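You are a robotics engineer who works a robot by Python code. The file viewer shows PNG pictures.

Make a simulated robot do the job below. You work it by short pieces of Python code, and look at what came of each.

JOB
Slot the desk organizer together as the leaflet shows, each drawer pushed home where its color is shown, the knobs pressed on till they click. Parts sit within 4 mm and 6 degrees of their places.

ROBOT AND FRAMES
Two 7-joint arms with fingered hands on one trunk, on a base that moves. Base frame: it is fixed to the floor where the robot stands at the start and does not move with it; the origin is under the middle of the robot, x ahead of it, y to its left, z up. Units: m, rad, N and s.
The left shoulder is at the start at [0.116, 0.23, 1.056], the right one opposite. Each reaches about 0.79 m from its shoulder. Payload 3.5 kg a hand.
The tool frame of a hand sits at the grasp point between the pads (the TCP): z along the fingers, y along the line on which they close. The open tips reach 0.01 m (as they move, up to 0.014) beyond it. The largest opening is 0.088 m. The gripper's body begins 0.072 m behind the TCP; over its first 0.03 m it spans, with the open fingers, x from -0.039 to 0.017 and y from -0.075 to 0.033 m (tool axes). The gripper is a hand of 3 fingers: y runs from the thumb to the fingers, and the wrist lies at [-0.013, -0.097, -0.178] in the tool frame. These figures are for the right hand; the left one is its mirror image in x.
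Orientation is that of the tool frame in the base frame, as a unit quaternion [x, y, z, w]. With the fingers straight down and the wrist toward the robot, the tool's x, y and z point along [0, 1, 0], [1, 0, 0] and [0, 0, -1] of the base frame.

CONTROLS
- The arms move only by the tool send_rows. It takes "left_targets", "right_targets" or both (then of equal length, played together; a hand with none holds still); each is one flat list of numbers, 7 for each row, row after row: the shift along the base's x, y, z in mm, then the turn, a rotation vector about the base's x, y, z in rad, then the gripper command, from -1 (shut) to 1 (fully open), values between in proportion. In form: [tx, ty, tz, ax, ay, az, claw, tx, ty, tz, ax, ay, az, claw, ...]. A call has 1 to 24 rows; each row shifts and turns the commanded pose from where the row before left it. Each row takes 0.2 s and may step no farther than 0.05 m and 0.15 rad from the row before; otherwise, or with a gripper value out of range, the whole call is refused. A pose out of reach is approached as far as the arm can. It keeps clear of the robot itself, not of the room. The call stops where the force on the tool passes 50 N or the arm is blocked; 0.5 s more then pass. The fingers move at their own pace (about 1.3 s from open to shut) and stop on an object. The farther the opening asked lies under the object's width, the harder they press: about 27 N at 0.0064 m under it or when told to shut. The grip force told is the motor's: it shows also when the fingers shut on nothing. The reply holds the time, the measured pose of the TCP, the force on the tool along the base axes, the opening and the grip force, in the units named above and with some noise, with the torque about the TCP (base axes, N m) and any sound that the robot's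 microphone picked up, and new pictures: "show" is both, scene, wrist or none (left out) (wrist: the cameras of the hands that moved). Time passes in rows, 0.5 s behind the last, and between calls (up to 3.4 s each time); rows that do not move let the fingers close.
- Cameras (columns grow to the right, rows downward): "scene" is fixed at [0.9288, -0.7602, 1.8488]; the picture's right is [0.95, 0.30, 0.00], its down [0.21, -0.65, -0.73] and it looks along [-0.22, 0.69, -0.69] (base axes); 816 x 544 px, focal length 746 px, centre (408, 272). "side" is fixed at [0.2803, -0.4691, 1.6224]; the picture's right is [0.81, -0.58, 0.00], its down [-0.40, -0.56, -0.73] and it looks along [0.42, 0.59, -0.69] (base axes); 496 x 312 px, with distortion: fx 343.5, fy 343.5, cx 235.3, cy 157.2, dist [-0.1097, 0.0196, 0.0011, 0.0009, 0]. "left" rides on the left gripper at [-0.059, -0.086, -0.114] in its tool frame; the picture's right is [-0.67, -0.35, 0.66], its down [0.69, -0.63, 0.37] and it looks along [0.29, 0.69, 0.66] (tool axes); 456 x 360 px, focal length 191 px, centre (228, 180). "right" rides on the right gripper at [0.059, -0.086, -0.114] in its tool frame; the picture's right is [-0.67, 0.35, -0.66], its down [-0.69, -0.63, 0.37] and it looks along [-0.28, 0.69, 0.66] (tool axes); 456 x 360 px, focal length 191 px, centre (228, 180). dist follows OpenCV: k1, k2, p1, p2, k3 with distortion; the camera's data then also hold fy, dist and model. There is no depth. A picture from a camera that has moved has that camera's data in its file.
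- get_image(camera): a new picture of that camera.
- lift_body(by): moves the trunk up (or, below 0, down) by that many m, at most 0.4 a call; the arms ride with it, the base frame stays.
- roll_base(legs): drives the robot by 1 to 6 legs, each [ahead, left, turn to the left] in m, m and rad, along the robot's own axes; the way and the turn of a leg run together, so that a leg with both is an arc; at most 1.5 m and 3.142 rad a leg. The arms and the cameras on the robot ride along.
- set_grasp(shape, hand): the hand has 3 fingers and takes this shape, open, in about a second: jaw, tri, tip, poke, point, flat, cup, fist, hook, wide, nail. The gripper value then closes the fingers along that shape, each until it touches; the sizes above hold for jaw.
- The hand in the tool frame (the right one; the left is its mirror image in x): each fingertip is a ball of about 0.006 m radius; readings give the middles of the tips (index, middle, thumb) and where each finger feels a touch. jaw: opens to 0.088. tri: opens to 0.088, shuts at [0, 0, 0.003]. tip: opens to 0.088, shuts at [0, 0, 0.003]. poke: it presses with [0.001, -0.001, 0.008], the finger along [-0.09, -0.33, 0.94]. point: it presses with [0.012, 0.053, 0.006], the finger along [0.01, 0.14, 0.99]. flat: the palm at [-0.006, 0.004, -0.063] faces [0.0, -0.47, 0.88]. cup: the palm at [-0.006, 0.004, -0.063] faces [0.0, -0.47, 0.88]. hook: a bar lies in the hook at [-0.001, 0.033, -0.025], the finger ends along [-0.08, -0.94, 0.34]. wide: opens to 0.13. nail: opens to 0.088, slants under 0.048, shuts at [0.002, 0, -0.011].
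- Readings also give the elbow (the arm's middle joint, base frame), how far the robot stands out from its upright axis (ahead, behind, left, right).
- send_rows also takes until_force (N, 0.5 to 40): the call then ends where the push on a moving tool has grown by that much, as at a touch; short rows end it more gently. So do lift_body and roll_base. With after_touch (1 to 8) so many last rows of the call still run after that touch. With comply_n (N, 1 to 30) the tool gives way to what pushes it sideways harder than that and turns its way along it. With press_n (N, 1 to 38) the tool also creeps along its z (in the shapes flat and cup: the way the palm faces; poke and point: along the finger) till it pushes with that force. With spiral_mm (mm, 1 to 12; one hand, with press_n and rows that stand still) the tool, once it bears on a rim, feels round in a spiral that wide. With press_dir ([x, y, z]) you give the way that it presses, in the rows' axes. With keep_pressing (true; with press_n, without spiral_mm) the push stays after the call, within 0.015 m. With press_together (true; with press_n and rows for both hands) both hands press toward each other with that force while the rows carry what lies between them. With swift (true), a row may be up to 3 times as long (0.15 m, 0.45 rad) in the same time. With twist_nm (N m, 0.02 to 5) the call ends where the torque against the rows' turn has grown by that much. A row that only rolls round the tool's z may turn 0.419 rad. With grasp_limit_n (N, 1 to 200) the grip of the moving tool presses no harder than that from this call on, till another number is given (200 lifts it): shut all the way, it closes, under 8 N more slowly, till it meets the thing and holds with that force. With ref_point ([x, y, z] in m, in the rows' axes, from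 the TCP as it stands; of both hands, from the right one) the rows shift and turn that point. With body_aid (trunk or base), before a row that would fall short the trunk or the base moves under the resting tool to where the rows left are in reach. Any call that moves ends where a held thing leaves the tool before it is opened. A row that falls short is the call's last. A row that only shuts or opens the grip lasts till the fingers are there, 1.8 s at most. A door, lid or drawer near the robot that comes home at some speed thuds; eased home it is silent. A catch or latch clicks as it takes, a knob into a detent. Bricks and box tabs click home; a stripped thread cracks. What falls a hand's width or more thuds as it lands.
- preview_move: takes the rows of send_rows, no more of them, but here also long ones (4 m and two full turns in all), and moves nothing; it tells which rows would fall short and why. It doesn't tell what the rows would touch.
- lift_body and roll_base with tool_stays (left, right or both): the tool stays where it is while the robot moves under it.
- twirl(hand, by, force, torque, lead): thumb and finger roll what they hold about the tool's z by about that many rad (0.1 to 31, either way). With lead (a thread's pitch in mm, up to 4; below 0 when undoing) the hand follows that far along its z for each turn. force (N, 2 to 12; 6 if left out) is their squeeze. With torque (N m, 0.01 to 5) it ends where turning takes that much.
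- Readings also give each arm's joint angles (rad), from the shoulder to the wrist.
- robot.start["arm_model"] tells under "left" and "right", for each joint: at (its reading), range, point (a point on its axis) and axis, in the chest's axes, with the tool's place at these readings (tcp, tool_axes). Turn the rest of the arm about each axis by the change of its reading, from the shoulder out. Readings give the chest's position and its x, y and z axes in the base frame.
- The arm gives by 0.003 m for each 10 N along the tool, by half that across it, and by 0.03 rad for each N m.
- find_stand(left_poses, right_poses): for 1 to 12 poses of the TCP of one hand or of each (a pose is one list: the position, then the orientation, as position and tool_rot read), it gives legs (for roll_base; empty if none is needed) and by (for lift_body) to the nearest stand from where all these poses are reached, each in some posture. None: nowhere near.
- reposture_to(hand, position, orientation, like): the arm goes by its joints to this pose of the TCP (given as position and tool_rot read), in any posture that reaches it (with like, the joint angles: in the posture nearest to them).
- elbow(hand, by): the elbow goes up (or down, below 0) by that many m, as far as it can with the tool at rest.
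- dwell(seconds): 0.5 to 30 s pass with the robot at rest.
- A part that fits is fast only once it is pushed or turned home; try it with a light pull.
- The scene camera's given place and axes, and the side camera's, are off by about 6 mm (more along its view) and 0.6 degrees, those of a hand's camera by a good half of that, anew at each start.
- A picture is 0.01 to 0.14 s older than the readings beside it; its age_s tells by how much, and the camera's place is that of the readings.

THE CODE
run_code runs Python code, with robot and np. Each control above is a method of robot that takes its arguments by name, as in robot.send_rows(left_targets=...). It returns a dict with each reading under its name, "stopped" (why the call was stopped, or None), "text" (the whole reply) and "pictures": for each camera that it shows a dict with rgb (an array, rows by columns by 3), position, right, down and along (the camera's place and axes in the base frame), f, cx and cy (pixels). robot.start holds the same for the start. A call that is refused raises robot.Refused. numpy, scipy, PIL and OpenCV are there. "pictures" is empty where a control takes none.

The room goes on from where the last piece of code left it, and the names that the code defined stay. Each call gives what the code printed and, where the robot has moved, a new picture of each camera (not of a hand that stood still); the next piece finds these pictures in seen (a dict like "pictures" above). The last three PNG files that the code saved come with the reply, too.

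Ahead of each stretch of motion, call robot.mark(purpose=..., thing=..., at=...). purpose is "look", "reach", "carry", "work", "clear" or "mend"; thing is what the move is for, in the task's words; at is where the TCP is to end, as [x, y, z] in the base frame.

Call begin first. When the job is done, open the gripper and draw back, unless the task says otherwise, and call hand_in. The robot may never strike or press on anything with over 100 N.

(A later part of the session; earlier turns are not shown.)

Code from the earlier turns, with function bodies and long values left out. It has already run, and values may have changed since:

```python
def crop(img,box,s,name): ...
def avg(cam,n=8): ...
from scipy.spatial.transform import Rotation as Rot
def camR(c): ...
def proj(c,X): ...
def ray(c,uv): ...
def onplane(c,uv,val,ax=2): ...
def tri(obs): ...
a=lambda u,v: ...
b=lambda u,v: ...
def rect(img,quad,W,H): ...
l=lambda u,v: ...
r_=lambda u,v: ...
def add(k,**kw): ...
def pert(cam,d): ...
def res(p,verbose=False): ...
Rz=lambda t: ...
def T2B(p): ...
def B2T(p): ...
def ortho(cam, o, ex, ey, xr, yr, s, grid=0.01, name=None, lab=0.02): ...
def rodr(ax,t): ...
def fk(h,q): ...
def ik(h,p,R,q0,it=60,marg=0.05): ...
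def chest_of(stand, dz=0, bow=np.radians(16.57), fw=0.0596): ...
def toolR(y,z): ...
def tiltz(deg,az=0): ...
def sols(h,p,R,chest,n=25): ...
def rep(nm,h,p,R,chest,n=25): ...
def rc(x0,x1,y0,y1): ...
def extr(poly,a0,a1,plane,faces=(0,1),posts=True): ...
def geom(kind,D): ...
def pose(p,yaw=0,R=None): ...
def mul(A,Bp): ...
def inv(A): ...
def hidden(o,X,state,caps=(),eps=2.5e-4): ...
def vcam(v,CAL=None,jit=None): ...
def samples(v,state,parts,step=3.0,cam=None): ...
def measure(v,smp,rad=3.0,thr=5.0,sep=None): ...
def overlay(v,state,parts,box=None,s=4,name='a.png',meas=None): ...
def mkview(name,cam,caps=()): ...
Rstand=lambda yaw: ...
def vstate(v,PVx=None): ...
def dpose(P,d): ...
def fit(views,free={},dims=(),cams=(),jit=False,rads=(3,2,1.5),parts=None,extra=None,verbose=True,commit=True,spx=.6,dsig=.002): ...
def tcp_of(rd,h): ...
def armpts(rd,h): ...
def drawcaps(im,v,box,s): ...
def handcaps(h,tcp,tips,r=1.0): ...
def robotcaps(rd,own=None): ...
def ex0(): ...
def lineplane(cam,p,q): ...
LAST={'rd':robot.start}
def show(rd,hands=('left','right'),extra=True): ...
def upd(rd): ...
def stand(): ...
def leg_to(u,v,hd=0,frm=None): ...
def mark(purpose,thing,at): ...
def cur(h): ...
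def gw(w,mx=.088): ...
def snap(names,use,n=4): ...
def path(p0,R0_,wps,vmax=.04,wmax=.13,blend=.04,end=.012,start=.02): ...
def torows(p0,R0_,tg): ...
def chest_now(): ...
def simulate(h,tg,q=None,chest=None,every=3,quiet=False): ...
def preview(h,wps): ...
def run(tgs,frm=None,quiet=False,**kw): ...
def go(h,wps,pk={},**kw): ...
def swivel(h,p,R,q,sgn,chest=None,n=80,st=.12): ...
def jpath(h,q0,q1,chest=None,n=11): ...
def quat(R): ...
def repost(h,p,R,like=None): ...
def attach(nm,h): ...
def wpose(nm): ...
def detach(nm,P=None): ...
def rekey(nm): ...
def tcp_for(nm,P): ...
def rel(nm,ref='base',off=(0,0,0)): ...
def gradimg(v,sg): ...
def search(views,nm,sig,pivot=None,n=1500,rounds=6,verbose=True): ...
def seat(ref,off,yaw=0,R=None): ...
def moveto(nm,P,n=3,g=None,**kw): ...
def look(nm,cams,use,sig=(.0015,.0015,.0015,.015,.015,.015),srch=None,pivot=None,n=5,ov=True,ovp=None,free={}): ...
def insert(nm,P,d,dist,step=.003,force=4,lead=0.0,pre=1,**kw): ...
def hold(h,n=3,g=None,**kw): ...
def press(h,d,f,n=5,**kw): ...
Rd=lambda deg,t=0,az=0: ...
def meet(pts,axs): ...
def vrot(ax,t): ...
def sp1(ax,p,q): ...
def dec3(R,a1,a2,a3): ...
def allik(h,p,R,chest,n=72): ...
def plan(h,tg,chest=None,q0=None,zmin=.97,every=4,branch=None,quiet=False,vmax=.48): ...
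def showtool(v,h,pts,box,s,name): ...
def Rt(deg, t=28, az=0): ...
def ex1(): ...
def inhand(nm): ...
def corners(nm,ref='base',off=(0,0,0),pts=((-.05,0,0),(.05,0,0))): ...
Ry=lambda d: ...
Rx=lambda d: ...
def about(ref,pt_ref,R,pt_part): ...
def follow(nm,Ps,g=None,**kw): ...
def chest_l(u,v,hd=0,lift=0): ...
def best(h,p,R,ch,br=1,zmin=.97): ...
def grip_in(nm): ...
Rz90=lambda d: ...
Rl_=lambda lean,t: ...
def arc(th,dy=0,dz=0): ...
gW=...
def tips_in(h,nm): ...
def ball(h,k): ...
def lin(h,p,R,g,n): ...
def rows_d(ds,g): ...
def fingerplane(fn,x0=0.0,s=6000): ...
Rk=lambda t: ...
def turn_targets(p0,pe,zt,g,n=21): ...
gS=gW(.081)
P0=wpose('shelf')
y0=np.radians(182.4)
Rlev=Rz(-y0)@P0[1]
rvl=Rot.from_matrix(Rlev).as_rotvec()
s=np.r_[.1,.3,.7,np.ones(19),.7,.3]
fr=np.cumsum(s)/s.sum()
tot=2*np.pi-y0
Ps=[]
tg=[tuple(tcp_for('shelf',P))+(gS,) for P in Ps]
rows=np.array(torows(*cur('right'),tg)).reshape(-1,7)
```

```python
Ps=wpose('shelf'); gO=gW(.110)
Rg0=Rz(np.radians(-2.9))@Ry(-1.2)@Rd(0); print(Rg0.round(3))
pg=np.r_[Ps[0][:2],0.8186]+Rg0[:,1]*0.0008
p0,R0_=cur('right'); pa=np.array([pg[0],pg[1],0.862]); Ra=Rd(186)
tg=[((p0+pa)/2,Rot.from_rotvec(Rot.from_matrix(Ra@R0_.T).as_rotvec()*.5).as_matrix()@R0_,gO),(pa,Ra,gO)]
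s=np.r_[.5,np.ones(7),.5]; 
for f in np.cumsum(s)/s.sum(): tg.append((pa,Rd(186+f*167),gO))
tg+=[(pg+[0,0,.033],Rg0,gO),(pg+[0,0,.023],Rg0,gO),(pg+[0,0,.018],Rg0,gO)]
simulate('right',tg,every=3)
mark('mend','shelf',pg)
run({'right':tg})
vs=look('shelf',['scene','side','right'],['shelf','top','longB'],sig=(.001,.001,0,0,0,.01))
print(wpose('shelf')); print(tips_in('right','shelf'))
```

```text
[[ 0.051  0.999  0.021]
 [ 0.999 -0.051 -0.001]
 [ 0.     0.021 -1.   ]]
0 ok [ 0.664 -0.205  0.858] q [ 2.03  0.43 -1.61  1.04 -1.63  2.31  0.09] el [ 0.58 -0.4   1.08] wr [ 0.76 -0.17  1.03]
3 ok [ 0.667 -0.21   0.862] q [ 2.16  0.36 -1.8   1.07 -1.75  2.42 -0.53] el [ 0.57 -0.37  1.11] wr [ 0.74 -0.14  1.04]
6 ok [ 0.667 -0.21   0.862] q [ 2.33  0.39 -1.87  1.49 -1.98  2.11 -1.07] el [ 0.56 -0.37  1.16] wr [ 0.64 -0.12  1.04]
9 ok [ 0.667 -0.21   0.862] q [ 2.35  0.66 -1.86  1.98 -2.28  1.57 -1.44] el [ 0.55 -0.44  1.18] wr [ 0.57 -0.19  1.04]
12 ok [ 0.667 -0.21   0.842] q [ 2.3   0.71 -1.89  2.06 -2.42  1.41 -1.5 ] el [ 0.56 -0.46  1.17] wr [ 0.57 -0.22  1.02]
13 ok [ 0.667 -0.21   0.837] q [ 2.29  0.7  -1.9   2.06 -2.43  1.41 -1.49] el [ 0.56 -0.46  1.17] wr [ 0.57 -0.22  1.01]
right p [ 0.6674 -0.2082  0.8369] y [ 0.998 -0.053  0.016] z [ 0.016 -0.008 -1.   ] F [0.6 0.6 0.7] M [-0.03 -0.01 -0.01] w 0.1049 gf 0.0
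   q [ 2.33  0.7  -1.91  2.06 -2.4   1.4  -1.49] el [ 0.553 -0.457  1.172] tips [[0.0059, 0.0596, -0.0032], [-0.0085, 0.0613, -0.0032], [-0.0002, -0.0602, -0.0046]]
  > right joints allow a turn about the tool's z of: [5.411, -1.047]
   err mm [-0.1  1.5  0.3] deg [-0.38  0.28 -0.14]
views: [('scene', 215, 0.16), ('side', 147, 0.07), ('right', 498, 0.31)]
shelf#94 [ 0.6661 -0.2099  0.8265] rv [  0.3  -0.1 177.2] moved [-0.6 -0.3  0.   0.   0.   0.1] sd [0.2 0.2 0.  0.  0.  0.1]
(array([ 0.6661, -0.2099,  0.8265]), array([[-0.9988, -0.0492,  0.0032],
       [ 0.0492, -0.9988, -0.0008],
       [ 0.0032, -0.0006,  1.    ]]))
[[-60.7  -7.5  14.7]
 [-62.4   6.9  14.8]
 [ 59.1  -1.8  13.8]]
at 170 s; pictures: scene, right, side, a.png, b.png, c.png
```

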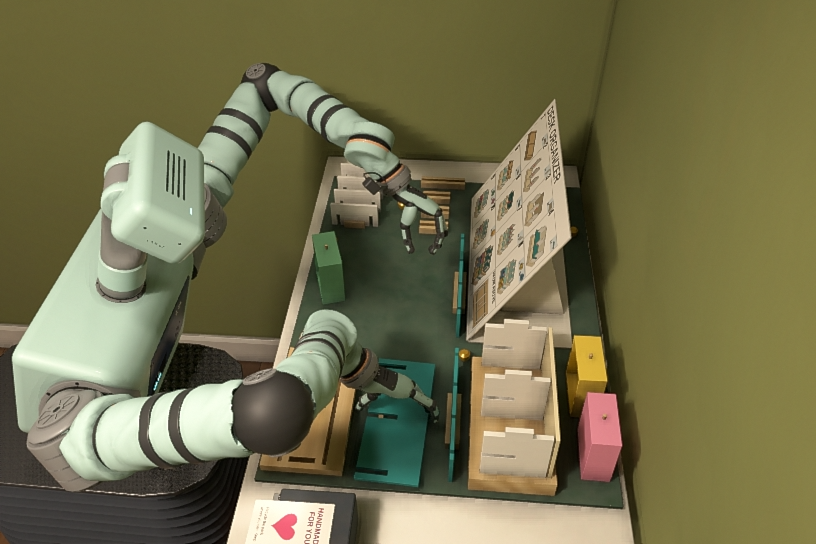

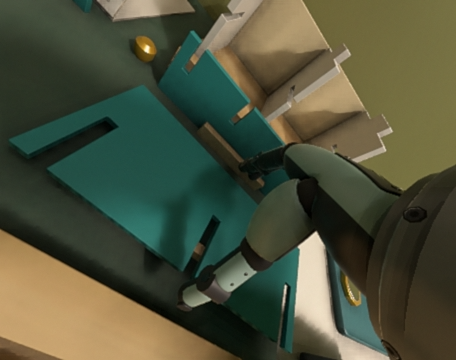

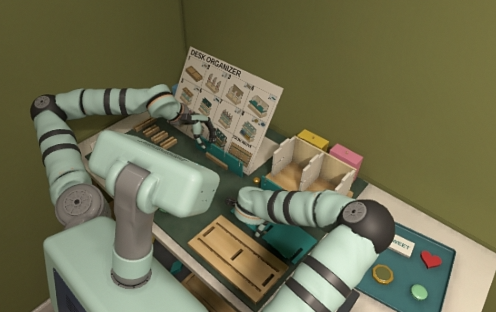

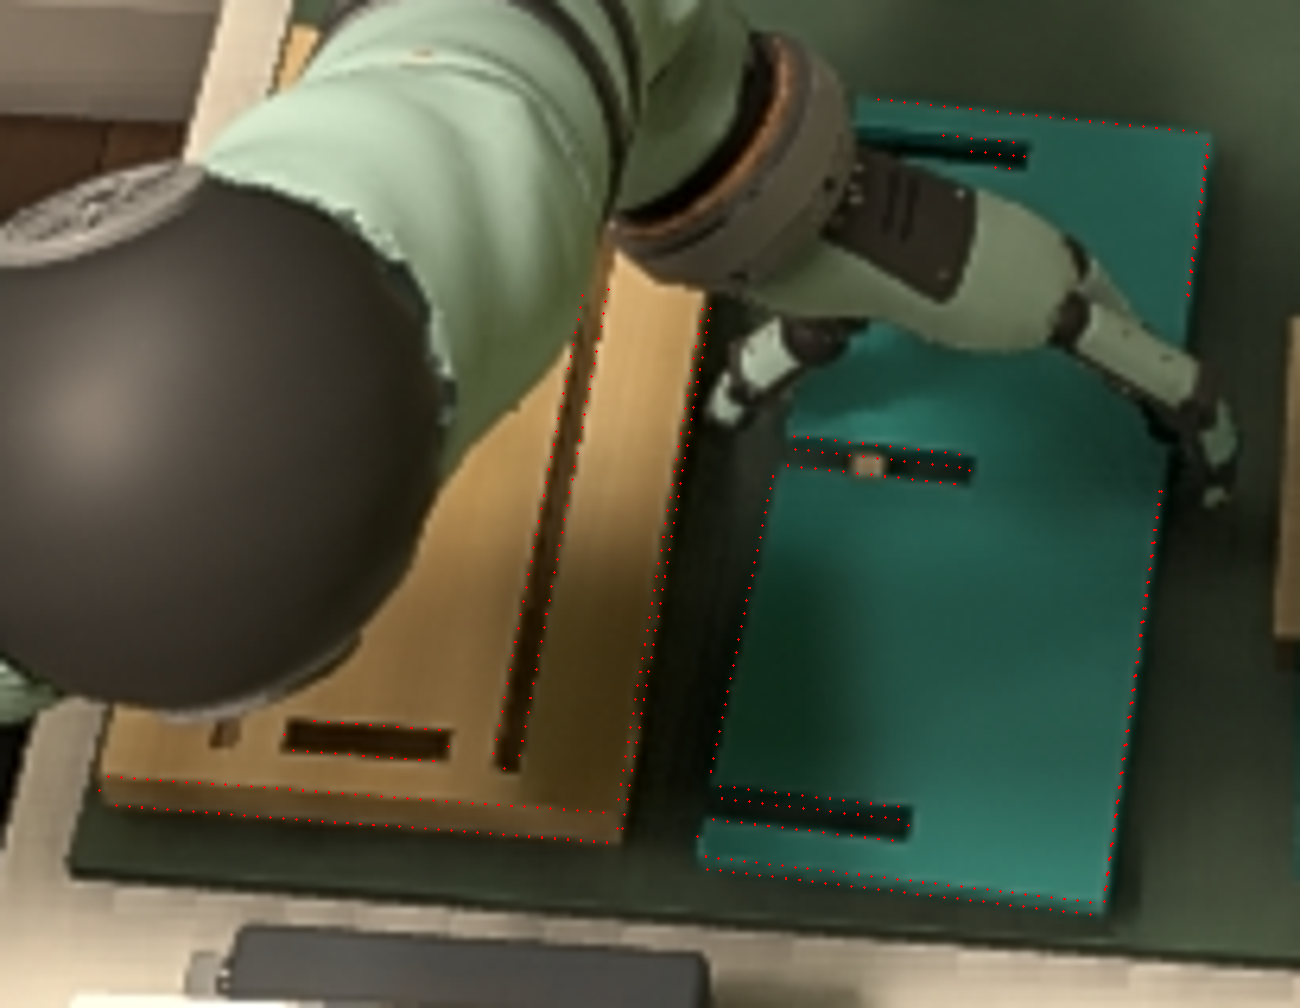

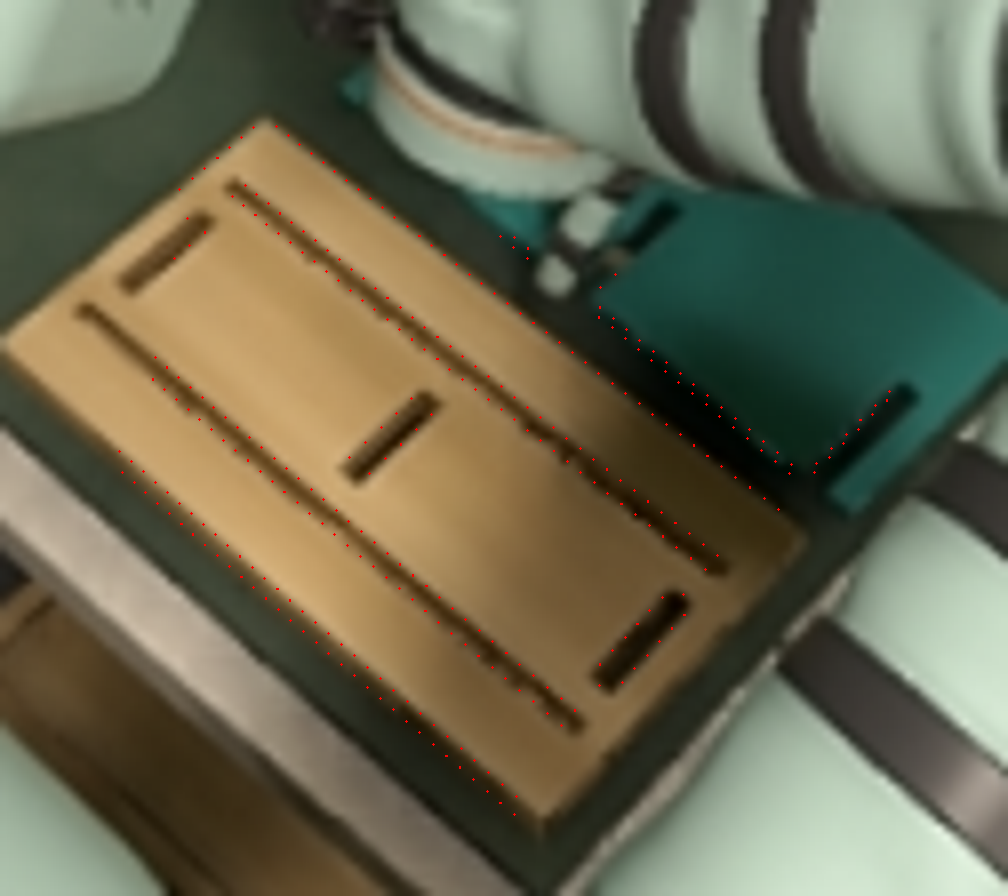

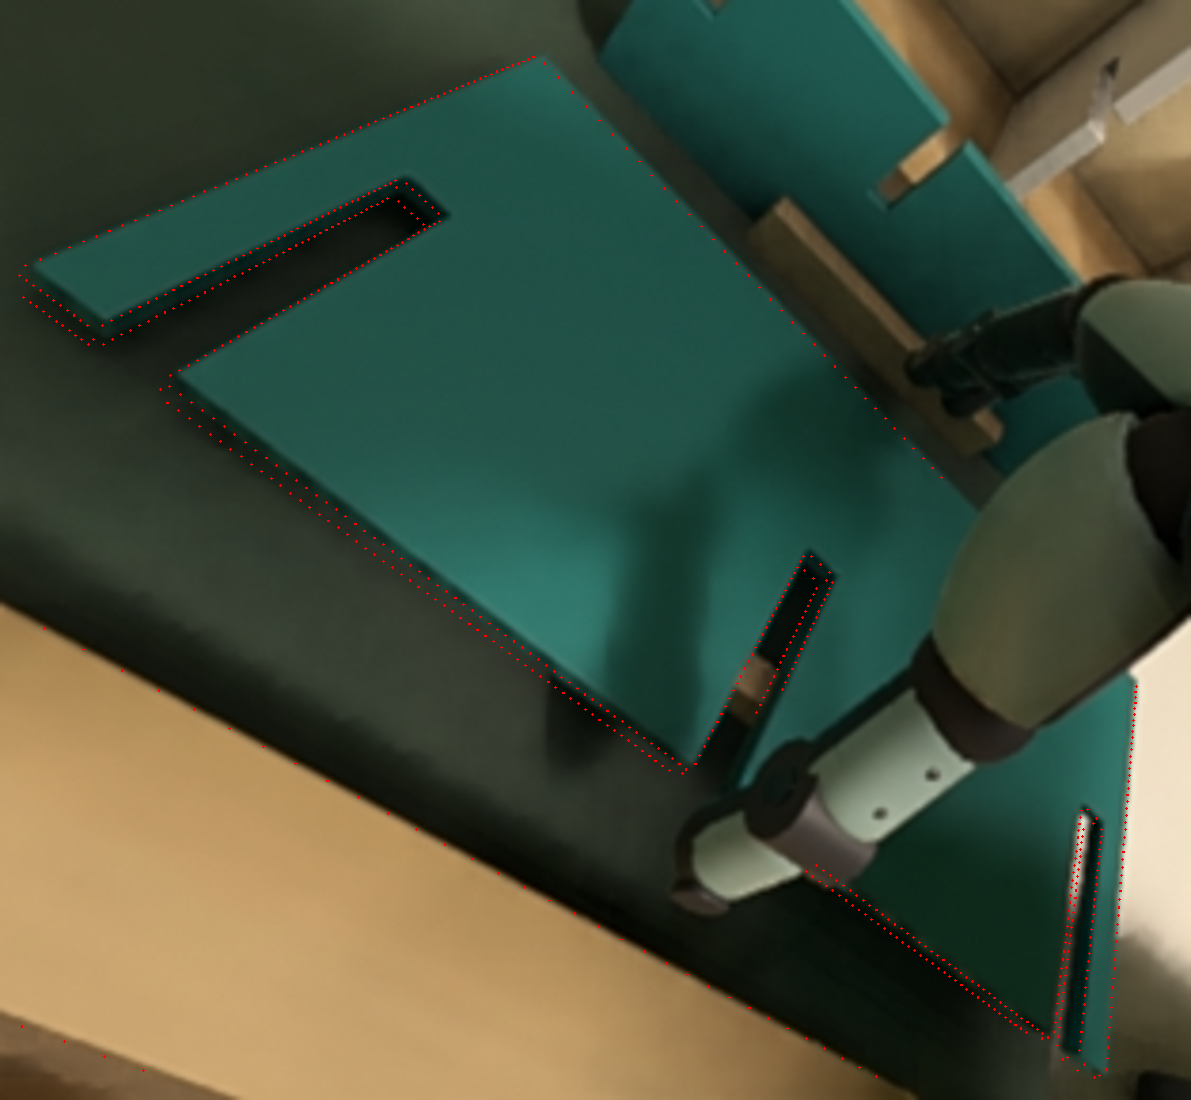

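```python
pg=np.array([0.6672,-0.2100,0.8186]); gS=gW(.092)
mark('reach','shelf',pg)
m=run({'right':[(pg+[0,0,.011],Rg0,gO),(pg+[0,0,.004],Rg0,gO),(pg,Rg0,gO),(pg,Rg0,gO),(pg,Rg0,gS),(pg,Rg0,gS),(pg,Rg0,gS)]},grasp_limit_n=11)
vs=look('shelf',['scene','side','right'],['shelf','longB'],sig=(.002,.002,.001,.005,.005,.02),srch=(.002,.001,0,0,0,.015))
print(wpose('shelf')); print(tips_in('right','shelf'))
```

```text
right p [ 0.6676 -0.2102  0.8185] y [ 0.998 -0.056  0.024] z [ 0.024 -0.002 -1.   ] F [ 1.8 -1.   2.6] M [-0.   -0.01  0.  ] w 0.095 gf 8.8
   q [ 2.29  0.68 -1.93  2.07 -2.46  1.4  -1.44] el [ 0.556 -0.456  1.161] tips [[0.0049, 0.0477, 0.0031], [-0.0084, 0.0525, 0.0006], [-0.0003, -0.0533, -0.0008]]
  > left_mean force: [-0.12, -0.1, 0.06]
  > right_mean force: [0.6, -0.07, 1.53]
  > right_touch: [[0.0052, 0.0423, -0.0059], -, [-0.0004, -0.0527, -0.0063]]
  > right joints allow a turn about the tool's z of: [5.411, -1.047]
   err mm [ 0.4 -0.2 -0.1] deg [-0.03 -0.18 -0.3 ]
search shelf 516.8 -> 968.7 [-7.2  1.   0.   0.   0.  -0. ]
views: [('scene', 106, 0.13), ('side', 6, 0.29), ('right', 589, 0.26)]
shelf#95 [ 0.6584 -0.2096  0.8271] rv [  0.3  -0.1 177.1] moved [-0.5 -0.6  0.5  0.   0.  -0. ] sd [0.2 0.2 0.2 0.1 0.2 0.1]
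(array([ 0.6584, -0.2096,  0.8271]), array([[-0.9987, -0.05  ,  0.0036],
       [ 0.05  , -0.9988, -0.0013],
       [ 0.0036, -0.0011,  1.    ]]))
[[-57.1  -4.5 -10.3]
 [-61.7   8.9  -7.7]
 [ 44.    0.1  -9.2]]
at 172 s; pictures: scene, right, side, a.png, b.png, c.png
```

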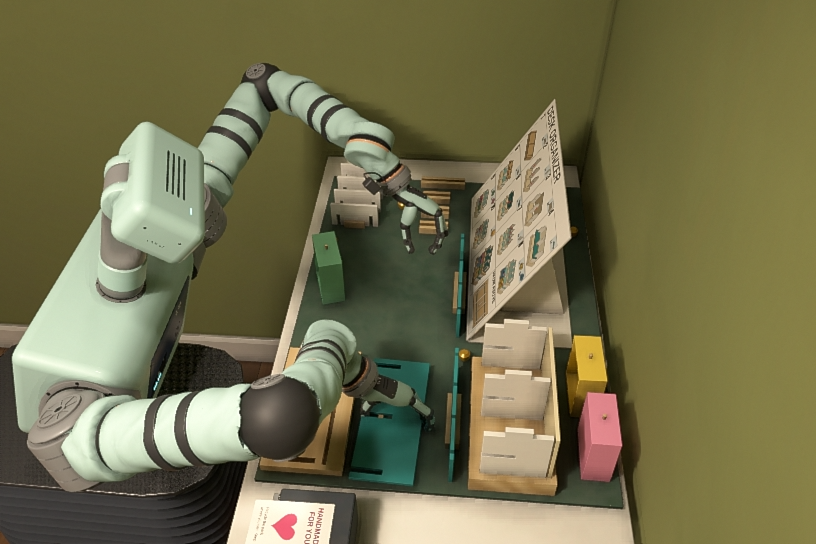

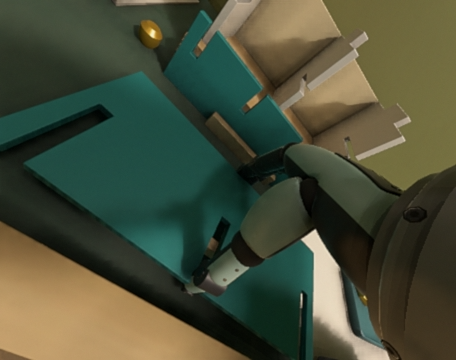

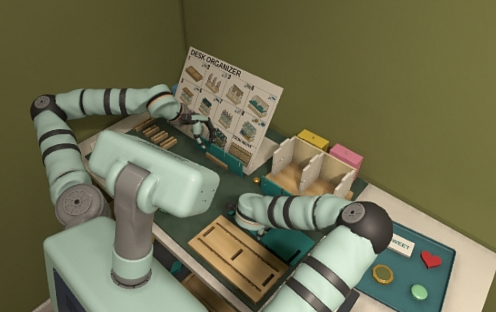

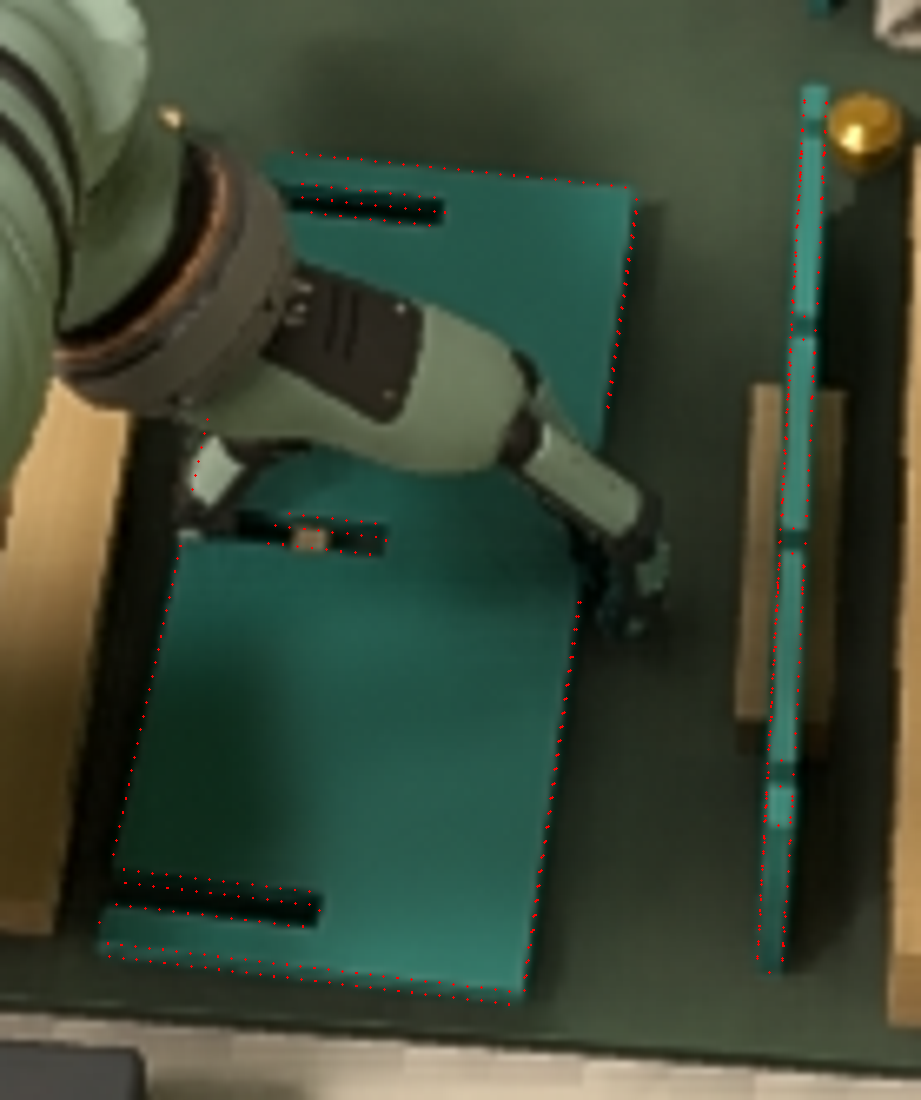

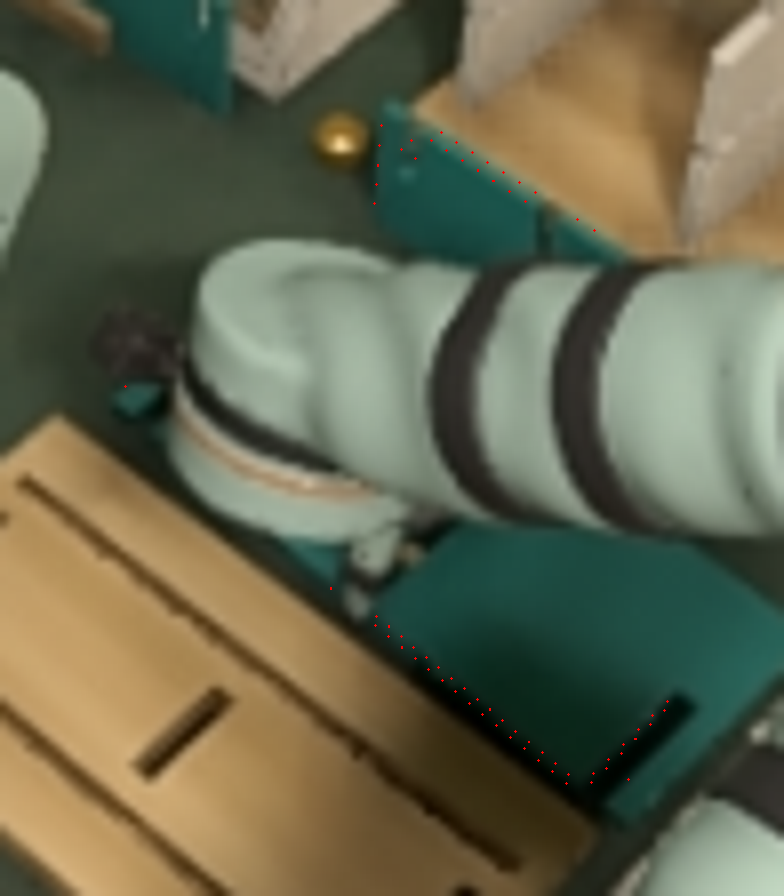

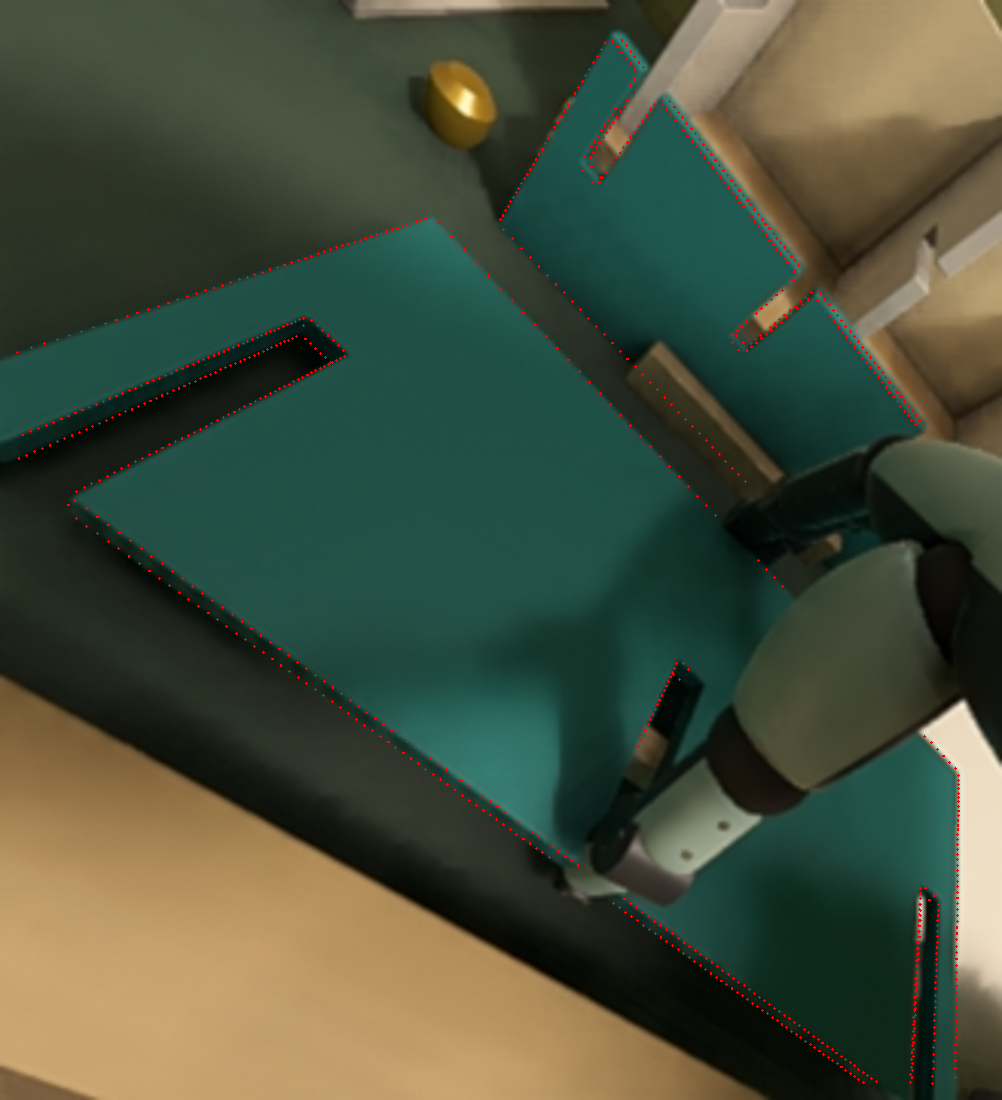

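```python
attach('shelf','right'); mark('carry','shelf',(0.665,-0.2,0.819))
p0,R0_=cur('right')
run({'right':[(p0+[d*.3,0,d],R0_,gS) for d in (.003,.007,.012)]})
vs=look('shelf',['scene','right'],['shelf','longB'],sig=(.002,.002,.002,.02,.02,.02),srch=(.002,.002,.002,.04,.03,.03))
print(wpose('shelf')); print(tips_in('right','shelf'))
```

```text
right p [ 0.6701 -0.2109  0.8305] y [ 0.998 -0.056  0.024] z [ 0.024 -0.002 -1.   ] F [-0.3 -1.3 -0.7] M [ 0.03 -0.04  0.  ] w 0.0755 gf 0.1
   q [ 2.31  0.7  -1.92  2.06 -2.43  1.39 -1.47] el [ 0.559 -0.459  1.166] tips [[0.0046, 0.0405, 0.0028], [-0.0094, 0.0487, 0.003], [0.0, -0.0488, 0.0005]]
  > right_touch: [-, -, [-0.0005, -0.0479, -0.0046]]
  > right joints allow a turn about the tool's z of: [5.411, -1.047]
   err mm [-1.1 -0.6  0. ] deg [0. 0. 0.]
search shelf 290.4 -> 620.2 [ 1.2 -6.2  5.1  2.  -0.3  0.2]
views: [('scene', 98, 0.2), ('right', 415, 0.27)]
shelf#97 [ 0.0013 -0.015  -0.0025] rv [-123.6  124.1    7. ] moved [ 0.   0.3  1.3  3.   0.  -0. ] sd [0.2 0.3 0.3 0.4 0.1 0.1]
(array([ 0.6552, -0.2087,  0.8326]), array([[-0.9945, -0.0519,  0.0905],
       [ 0.0519, -0.9986, -0.002 ],
       [ 0.0905,  0.0027,  0.9959]]))
[[-55.7  -3.1   1.1]
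 [-63.9  10.9   1.8]
 [ 33.2   1.1  -6.8]]
at 174 s; pictures: scene, right, side, a.png, b.png
```

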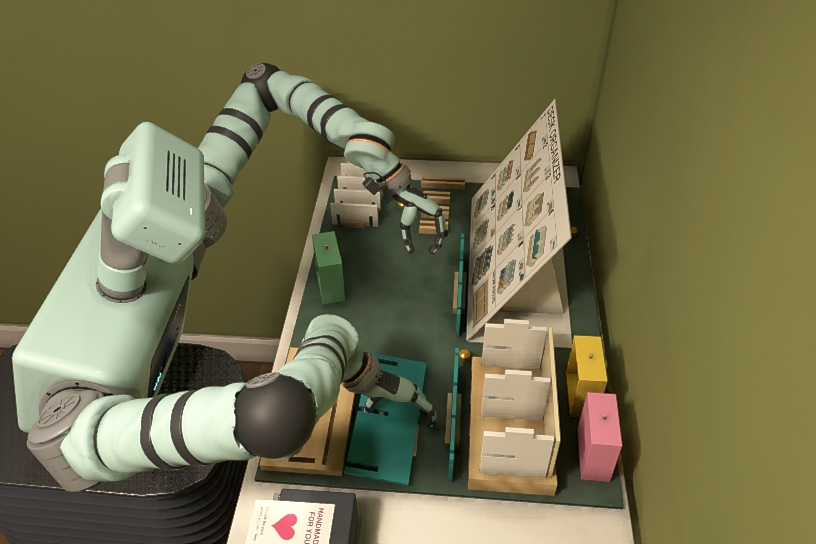

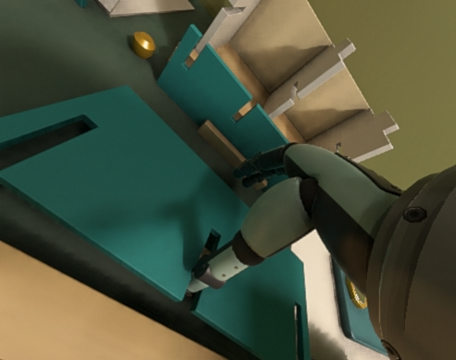

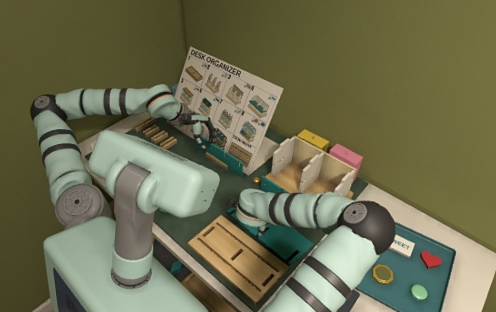

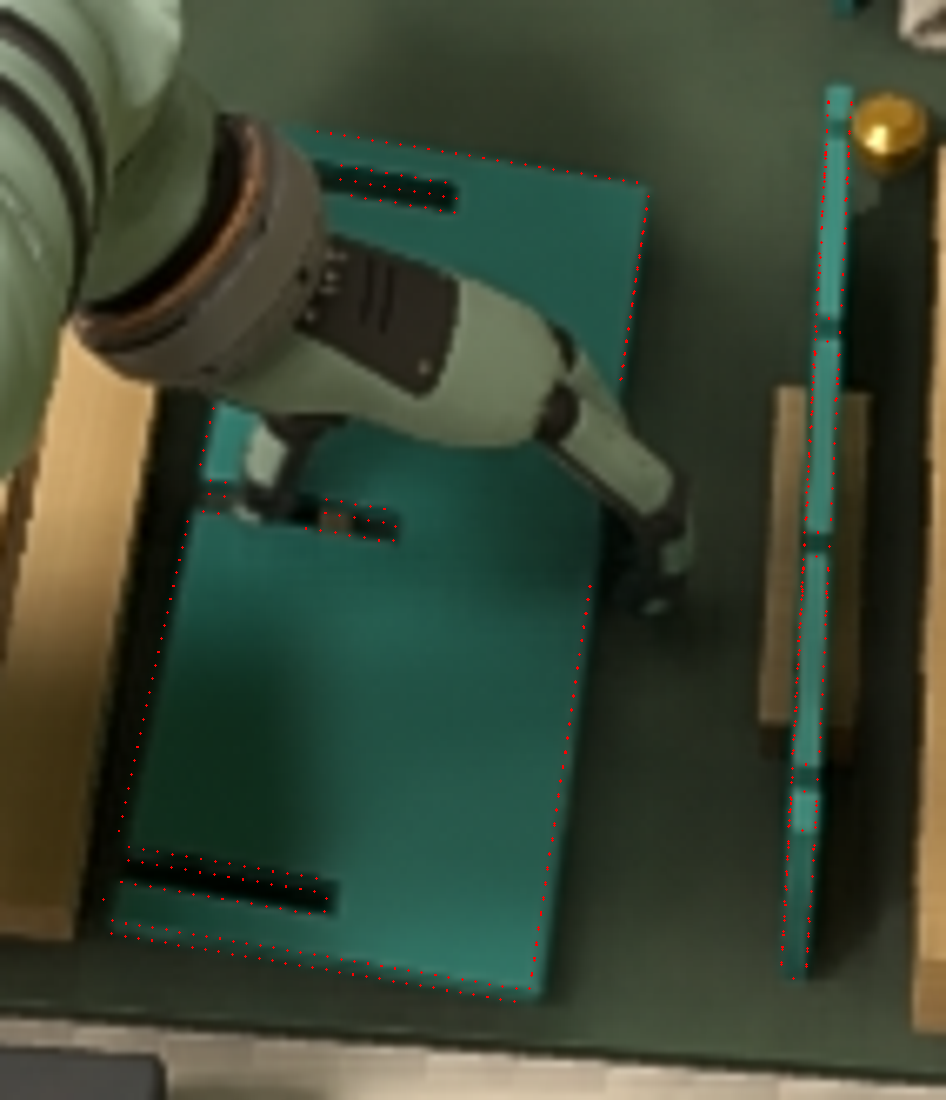

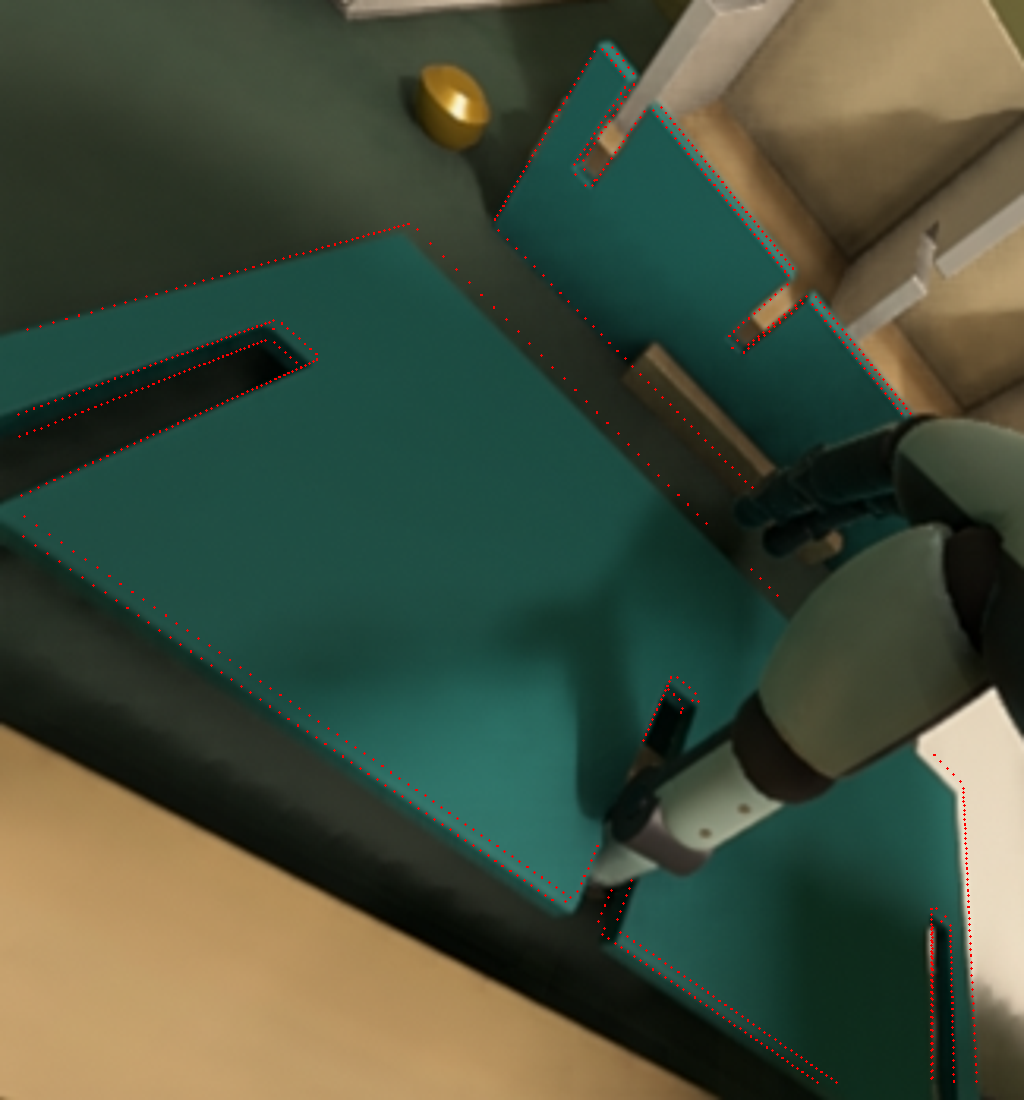

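```python
p0,R0_=cur('right'); Rp=Rz(np.radians(-3))@Ry(8)@Rd(0)
rv=Rot.from_matrix(Rp@R0_.T).as_rotvec(); Rk=lambda t:Rot.from_rotvec(rv*t).as_matrix()@R0_
pa=np.array([0.6712,-0.2107,0.8272]); ex=np.array([np.cos(np.radians(3)),-np.sin(np.radians(3)),0])
tg=[(p0+(pa-p0)*.5,Rk(.5),gS),(pa,Rp,gS),(pa,Rp,gS)]+[(pa+ex*d,Rp,-1) for d in (.003,.008,.013,.017,.018,.018)]
simulate('right',tg,quiet=True)
mark('mend','shelf',tg[-1][0])
run({'right':tg},grasp_limit_n=10)
detach('shelf',(np.array([0.663,-0.2095,0.833]),Rz(np.radians(-3))@Ry(8)@Rz(np.pi))); attach('shelf','right')
vs=look('shelf',['scene','right'],['shelf','longB'],sig=(.002,.002,.002,.02,.02,.02),srch=(.004,.002,.003,.03,.04,.03))
print(wpose('shelf')); print(tips_in('right','shelf'))
```

```text
STOPPED: stopped in row 1 (right hand): the held thing left the tool; the commanded pose is now the measured one
right p [ 0.6698 -0.2112  0.8303] y [ 0.998 -0.056  0.024] z [ 0.024 -0.002 -1.   ] F [-0.5  0.3 -1.3] M [0.01 0.01 0.  ] w 0.0946 gf 0.2
   q [ 2.31  0.7  -1.92  2.06 -2.43  1.39 -1.47] el [ 0.551 -0.459  1.166] tips [[0.0051, 0.0505, 0.0009], [-0.009, 0.0528, 0.0021], [-0.0001, -0.0528, -0.0014]]
  > right_touch: [-, -, [0.0009, -0.0528, -0.0059]]
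  > right joints allow a turn about the tool's z of: [5.411, -1.047]
  > stopped in row 1 (right hand): the held thing left the tool; the commanded pose is now the measured one
   err mm [-19.4   0.5   3.1] deg [-0.53 -9.36 -0.2 ]
search shelf 340.5 -> 657.6 [ 0.7 -9.8  1.3 -0.3 -0.3  0.2]
views: [('scene', 107, 0.3), ('right', 484, 0.24)]
shelf#100 [ 0.0015 -0.0173 -0.0027] rv [-121.9  122.1   10.8] moved [-0.6 -0.7 -1.2  1.   0.3 -0. ] sd [0.2 0.3 0.2 0.2 0.1 0.1]
(array([ 0.6525, -0.2088,  0.8326]), array([[-0.987 , -0.0548,  0.151 ],
       [ 0.0542, -0.9985, -0.0081],
       [ 0.1512,  0.0002,  0.9885]]))
[[-67.4  -3.6   8.3]
 [-69.9  10.5   7.6]
 [ 34.7   1.5  -7.5]]
at 174 s; pictures: scene, side, a.png, b.png
```

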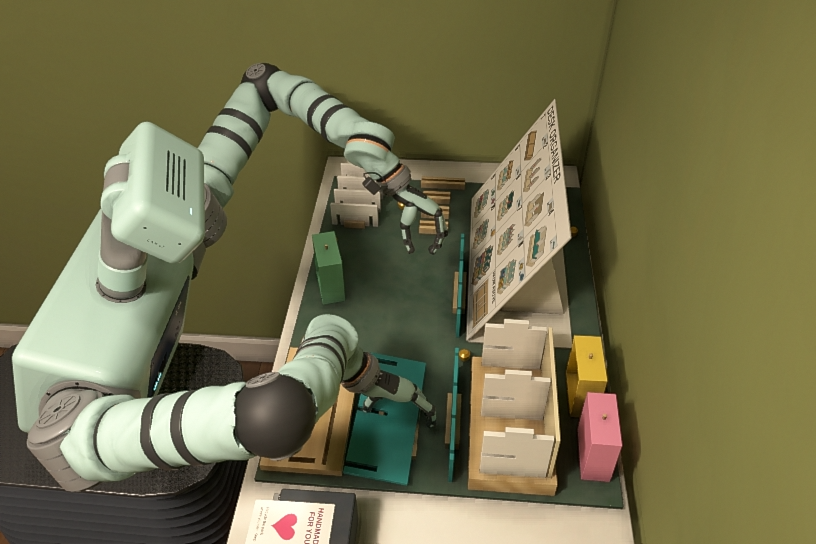

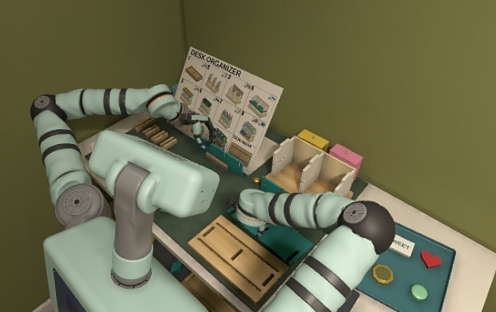

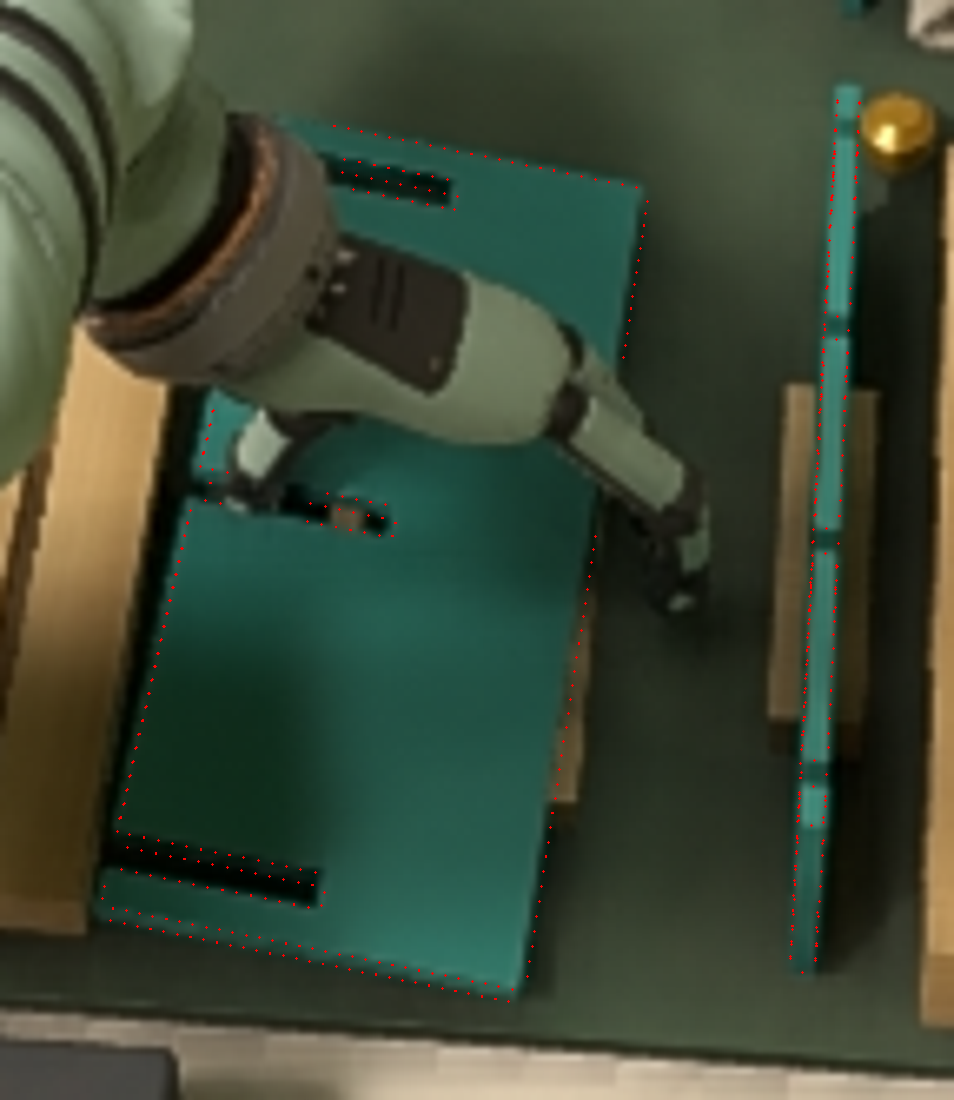

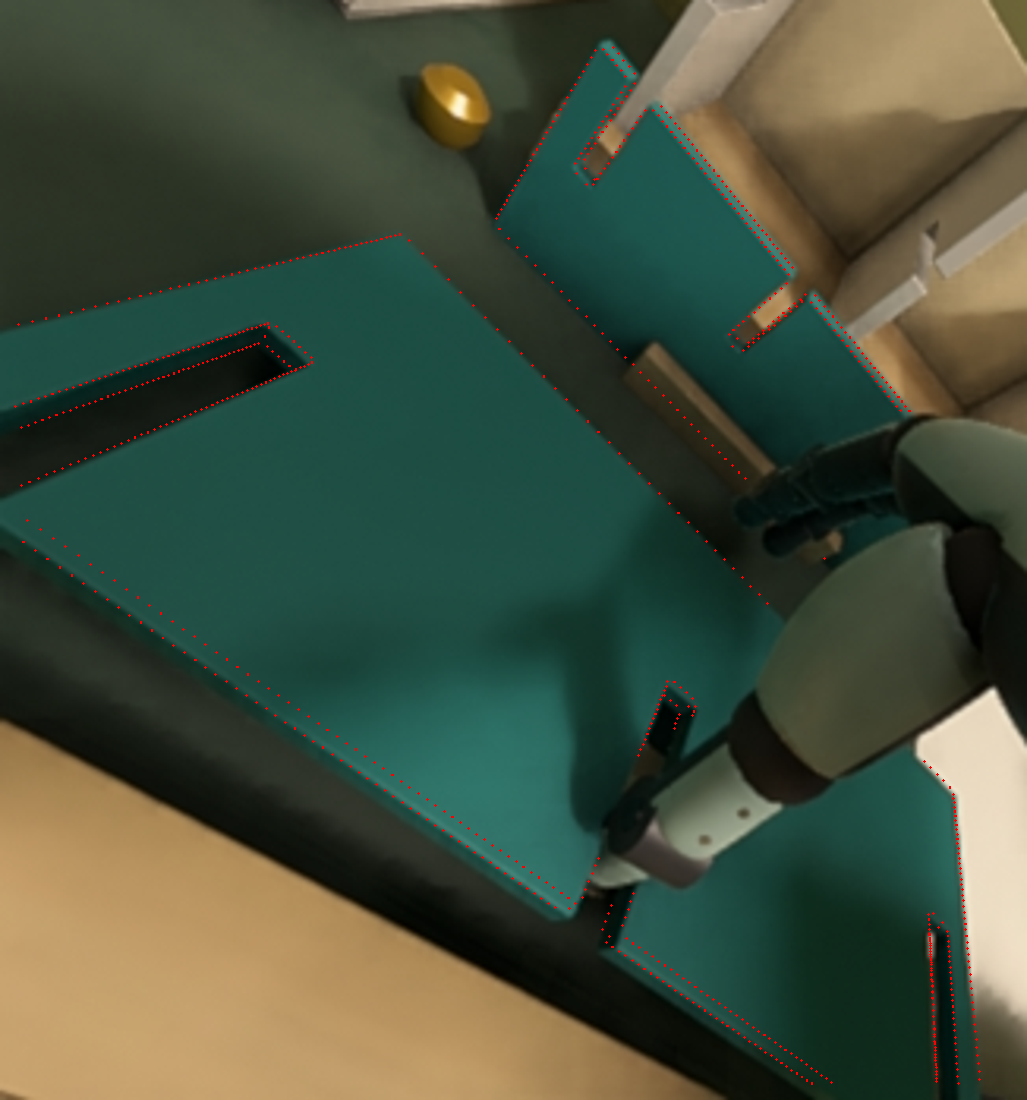

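```python
p0,R0_=cur('right')
rv=Rot.from_matrix(Rp@R0_.T).as_rotvec(); Rk=lambda t:Rot.from_rotvec(rv*t).as_matrix()@R0_
pa=np.array([0.6712,-0.2107,0.8268])
tg=[(p0+(pa-p0)*.5,Rk(.5),gS),(pa,Rp,gS)]+[(pa+ex*d,Rp,-1) for d in (.002,.006,.011,.016,.018,.018,.018)]
mark('mend','shelf',tg[-1][0])
run({'right':tg},grasp_limit_n=10)
detach('shelf',(np.array([0.663,-0.2095,0.833]),Rz(np.radians(-3))@Ry(8)@Rz(np.pi))); attach('shelf','right')
vs=look('shelf',['scene','right'],['shelf','longB'],sig=(.002,.002,.002,.02,.02,.02),srch=(.004,.002,.003,.03,.04,.03))
print(wpose('shelf')); print(tips_in('right','shelf'))
```

```text
right p [ 0.6902 -0.212   0.8274] y [ 0.988 -0.054 -0.141] z [-0.141  0.007 -0.99 ] F [-0.1  0.5  0.3] M [ 0.04 -0.01 -0.01] w 0.0616 gf 0.1
   q [ 2.25  0.73 -1.87  1.9  -2.18  1.3  -1.71] el [ 0.559 -0.471  1.154] tips [[0.0038, 0.0488, 0.0028], [-0.0084, 0.0475, 0.003], [0.0001, -0.0337, 0.0017]]
  > left_mean force: [0.13, 0.35, 0.01]
  > right_mean force: [-0.05, 0.15, -0.22]
  > right_touch: [[0.0046, 0.0424, -0.0041], [-0.0095, 0.0434, 0.0011], [0.0001, -0.0351, -0.0016]]
  > right joints allow a turn about the tool's z of: [5.061, -0.873]
   err mm [ 1.1 -0.3  0.6] deg [-0.02  0.13 -0.1 ]
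search shelf 331.5 -> 504.7 [ 0.4  3.2 -2.9  0.9 -1.6 -1. ]
views: [('scene', 99, 0.26), ('right', 389, 0.25)]
shelf#103 [ 0.0014 -0.0241 -0.0043] rv [-123.8  126.9   -0.4] moved [-0.   0.6  0.2  0.9 -0.5 -0.3] sd [0.2 0.9 0.2 0.3 0.1 0.2]
(array([ 0.6671, -0.2093,  0.8351]), array([[-0.9846, -0.0239,  0.173 ],
       [ 0.0294, -0.9992,  0.0287],
       [ 0.1722,  0.0334,  0.9845]]))
[[-73.1  -0.8  -4.8]
 [-71.5  11.3  -5.5]
 [  9.4   0.9  -6.4]]
at 177 s; pictures: scene, right, side, a.png, b.png
```

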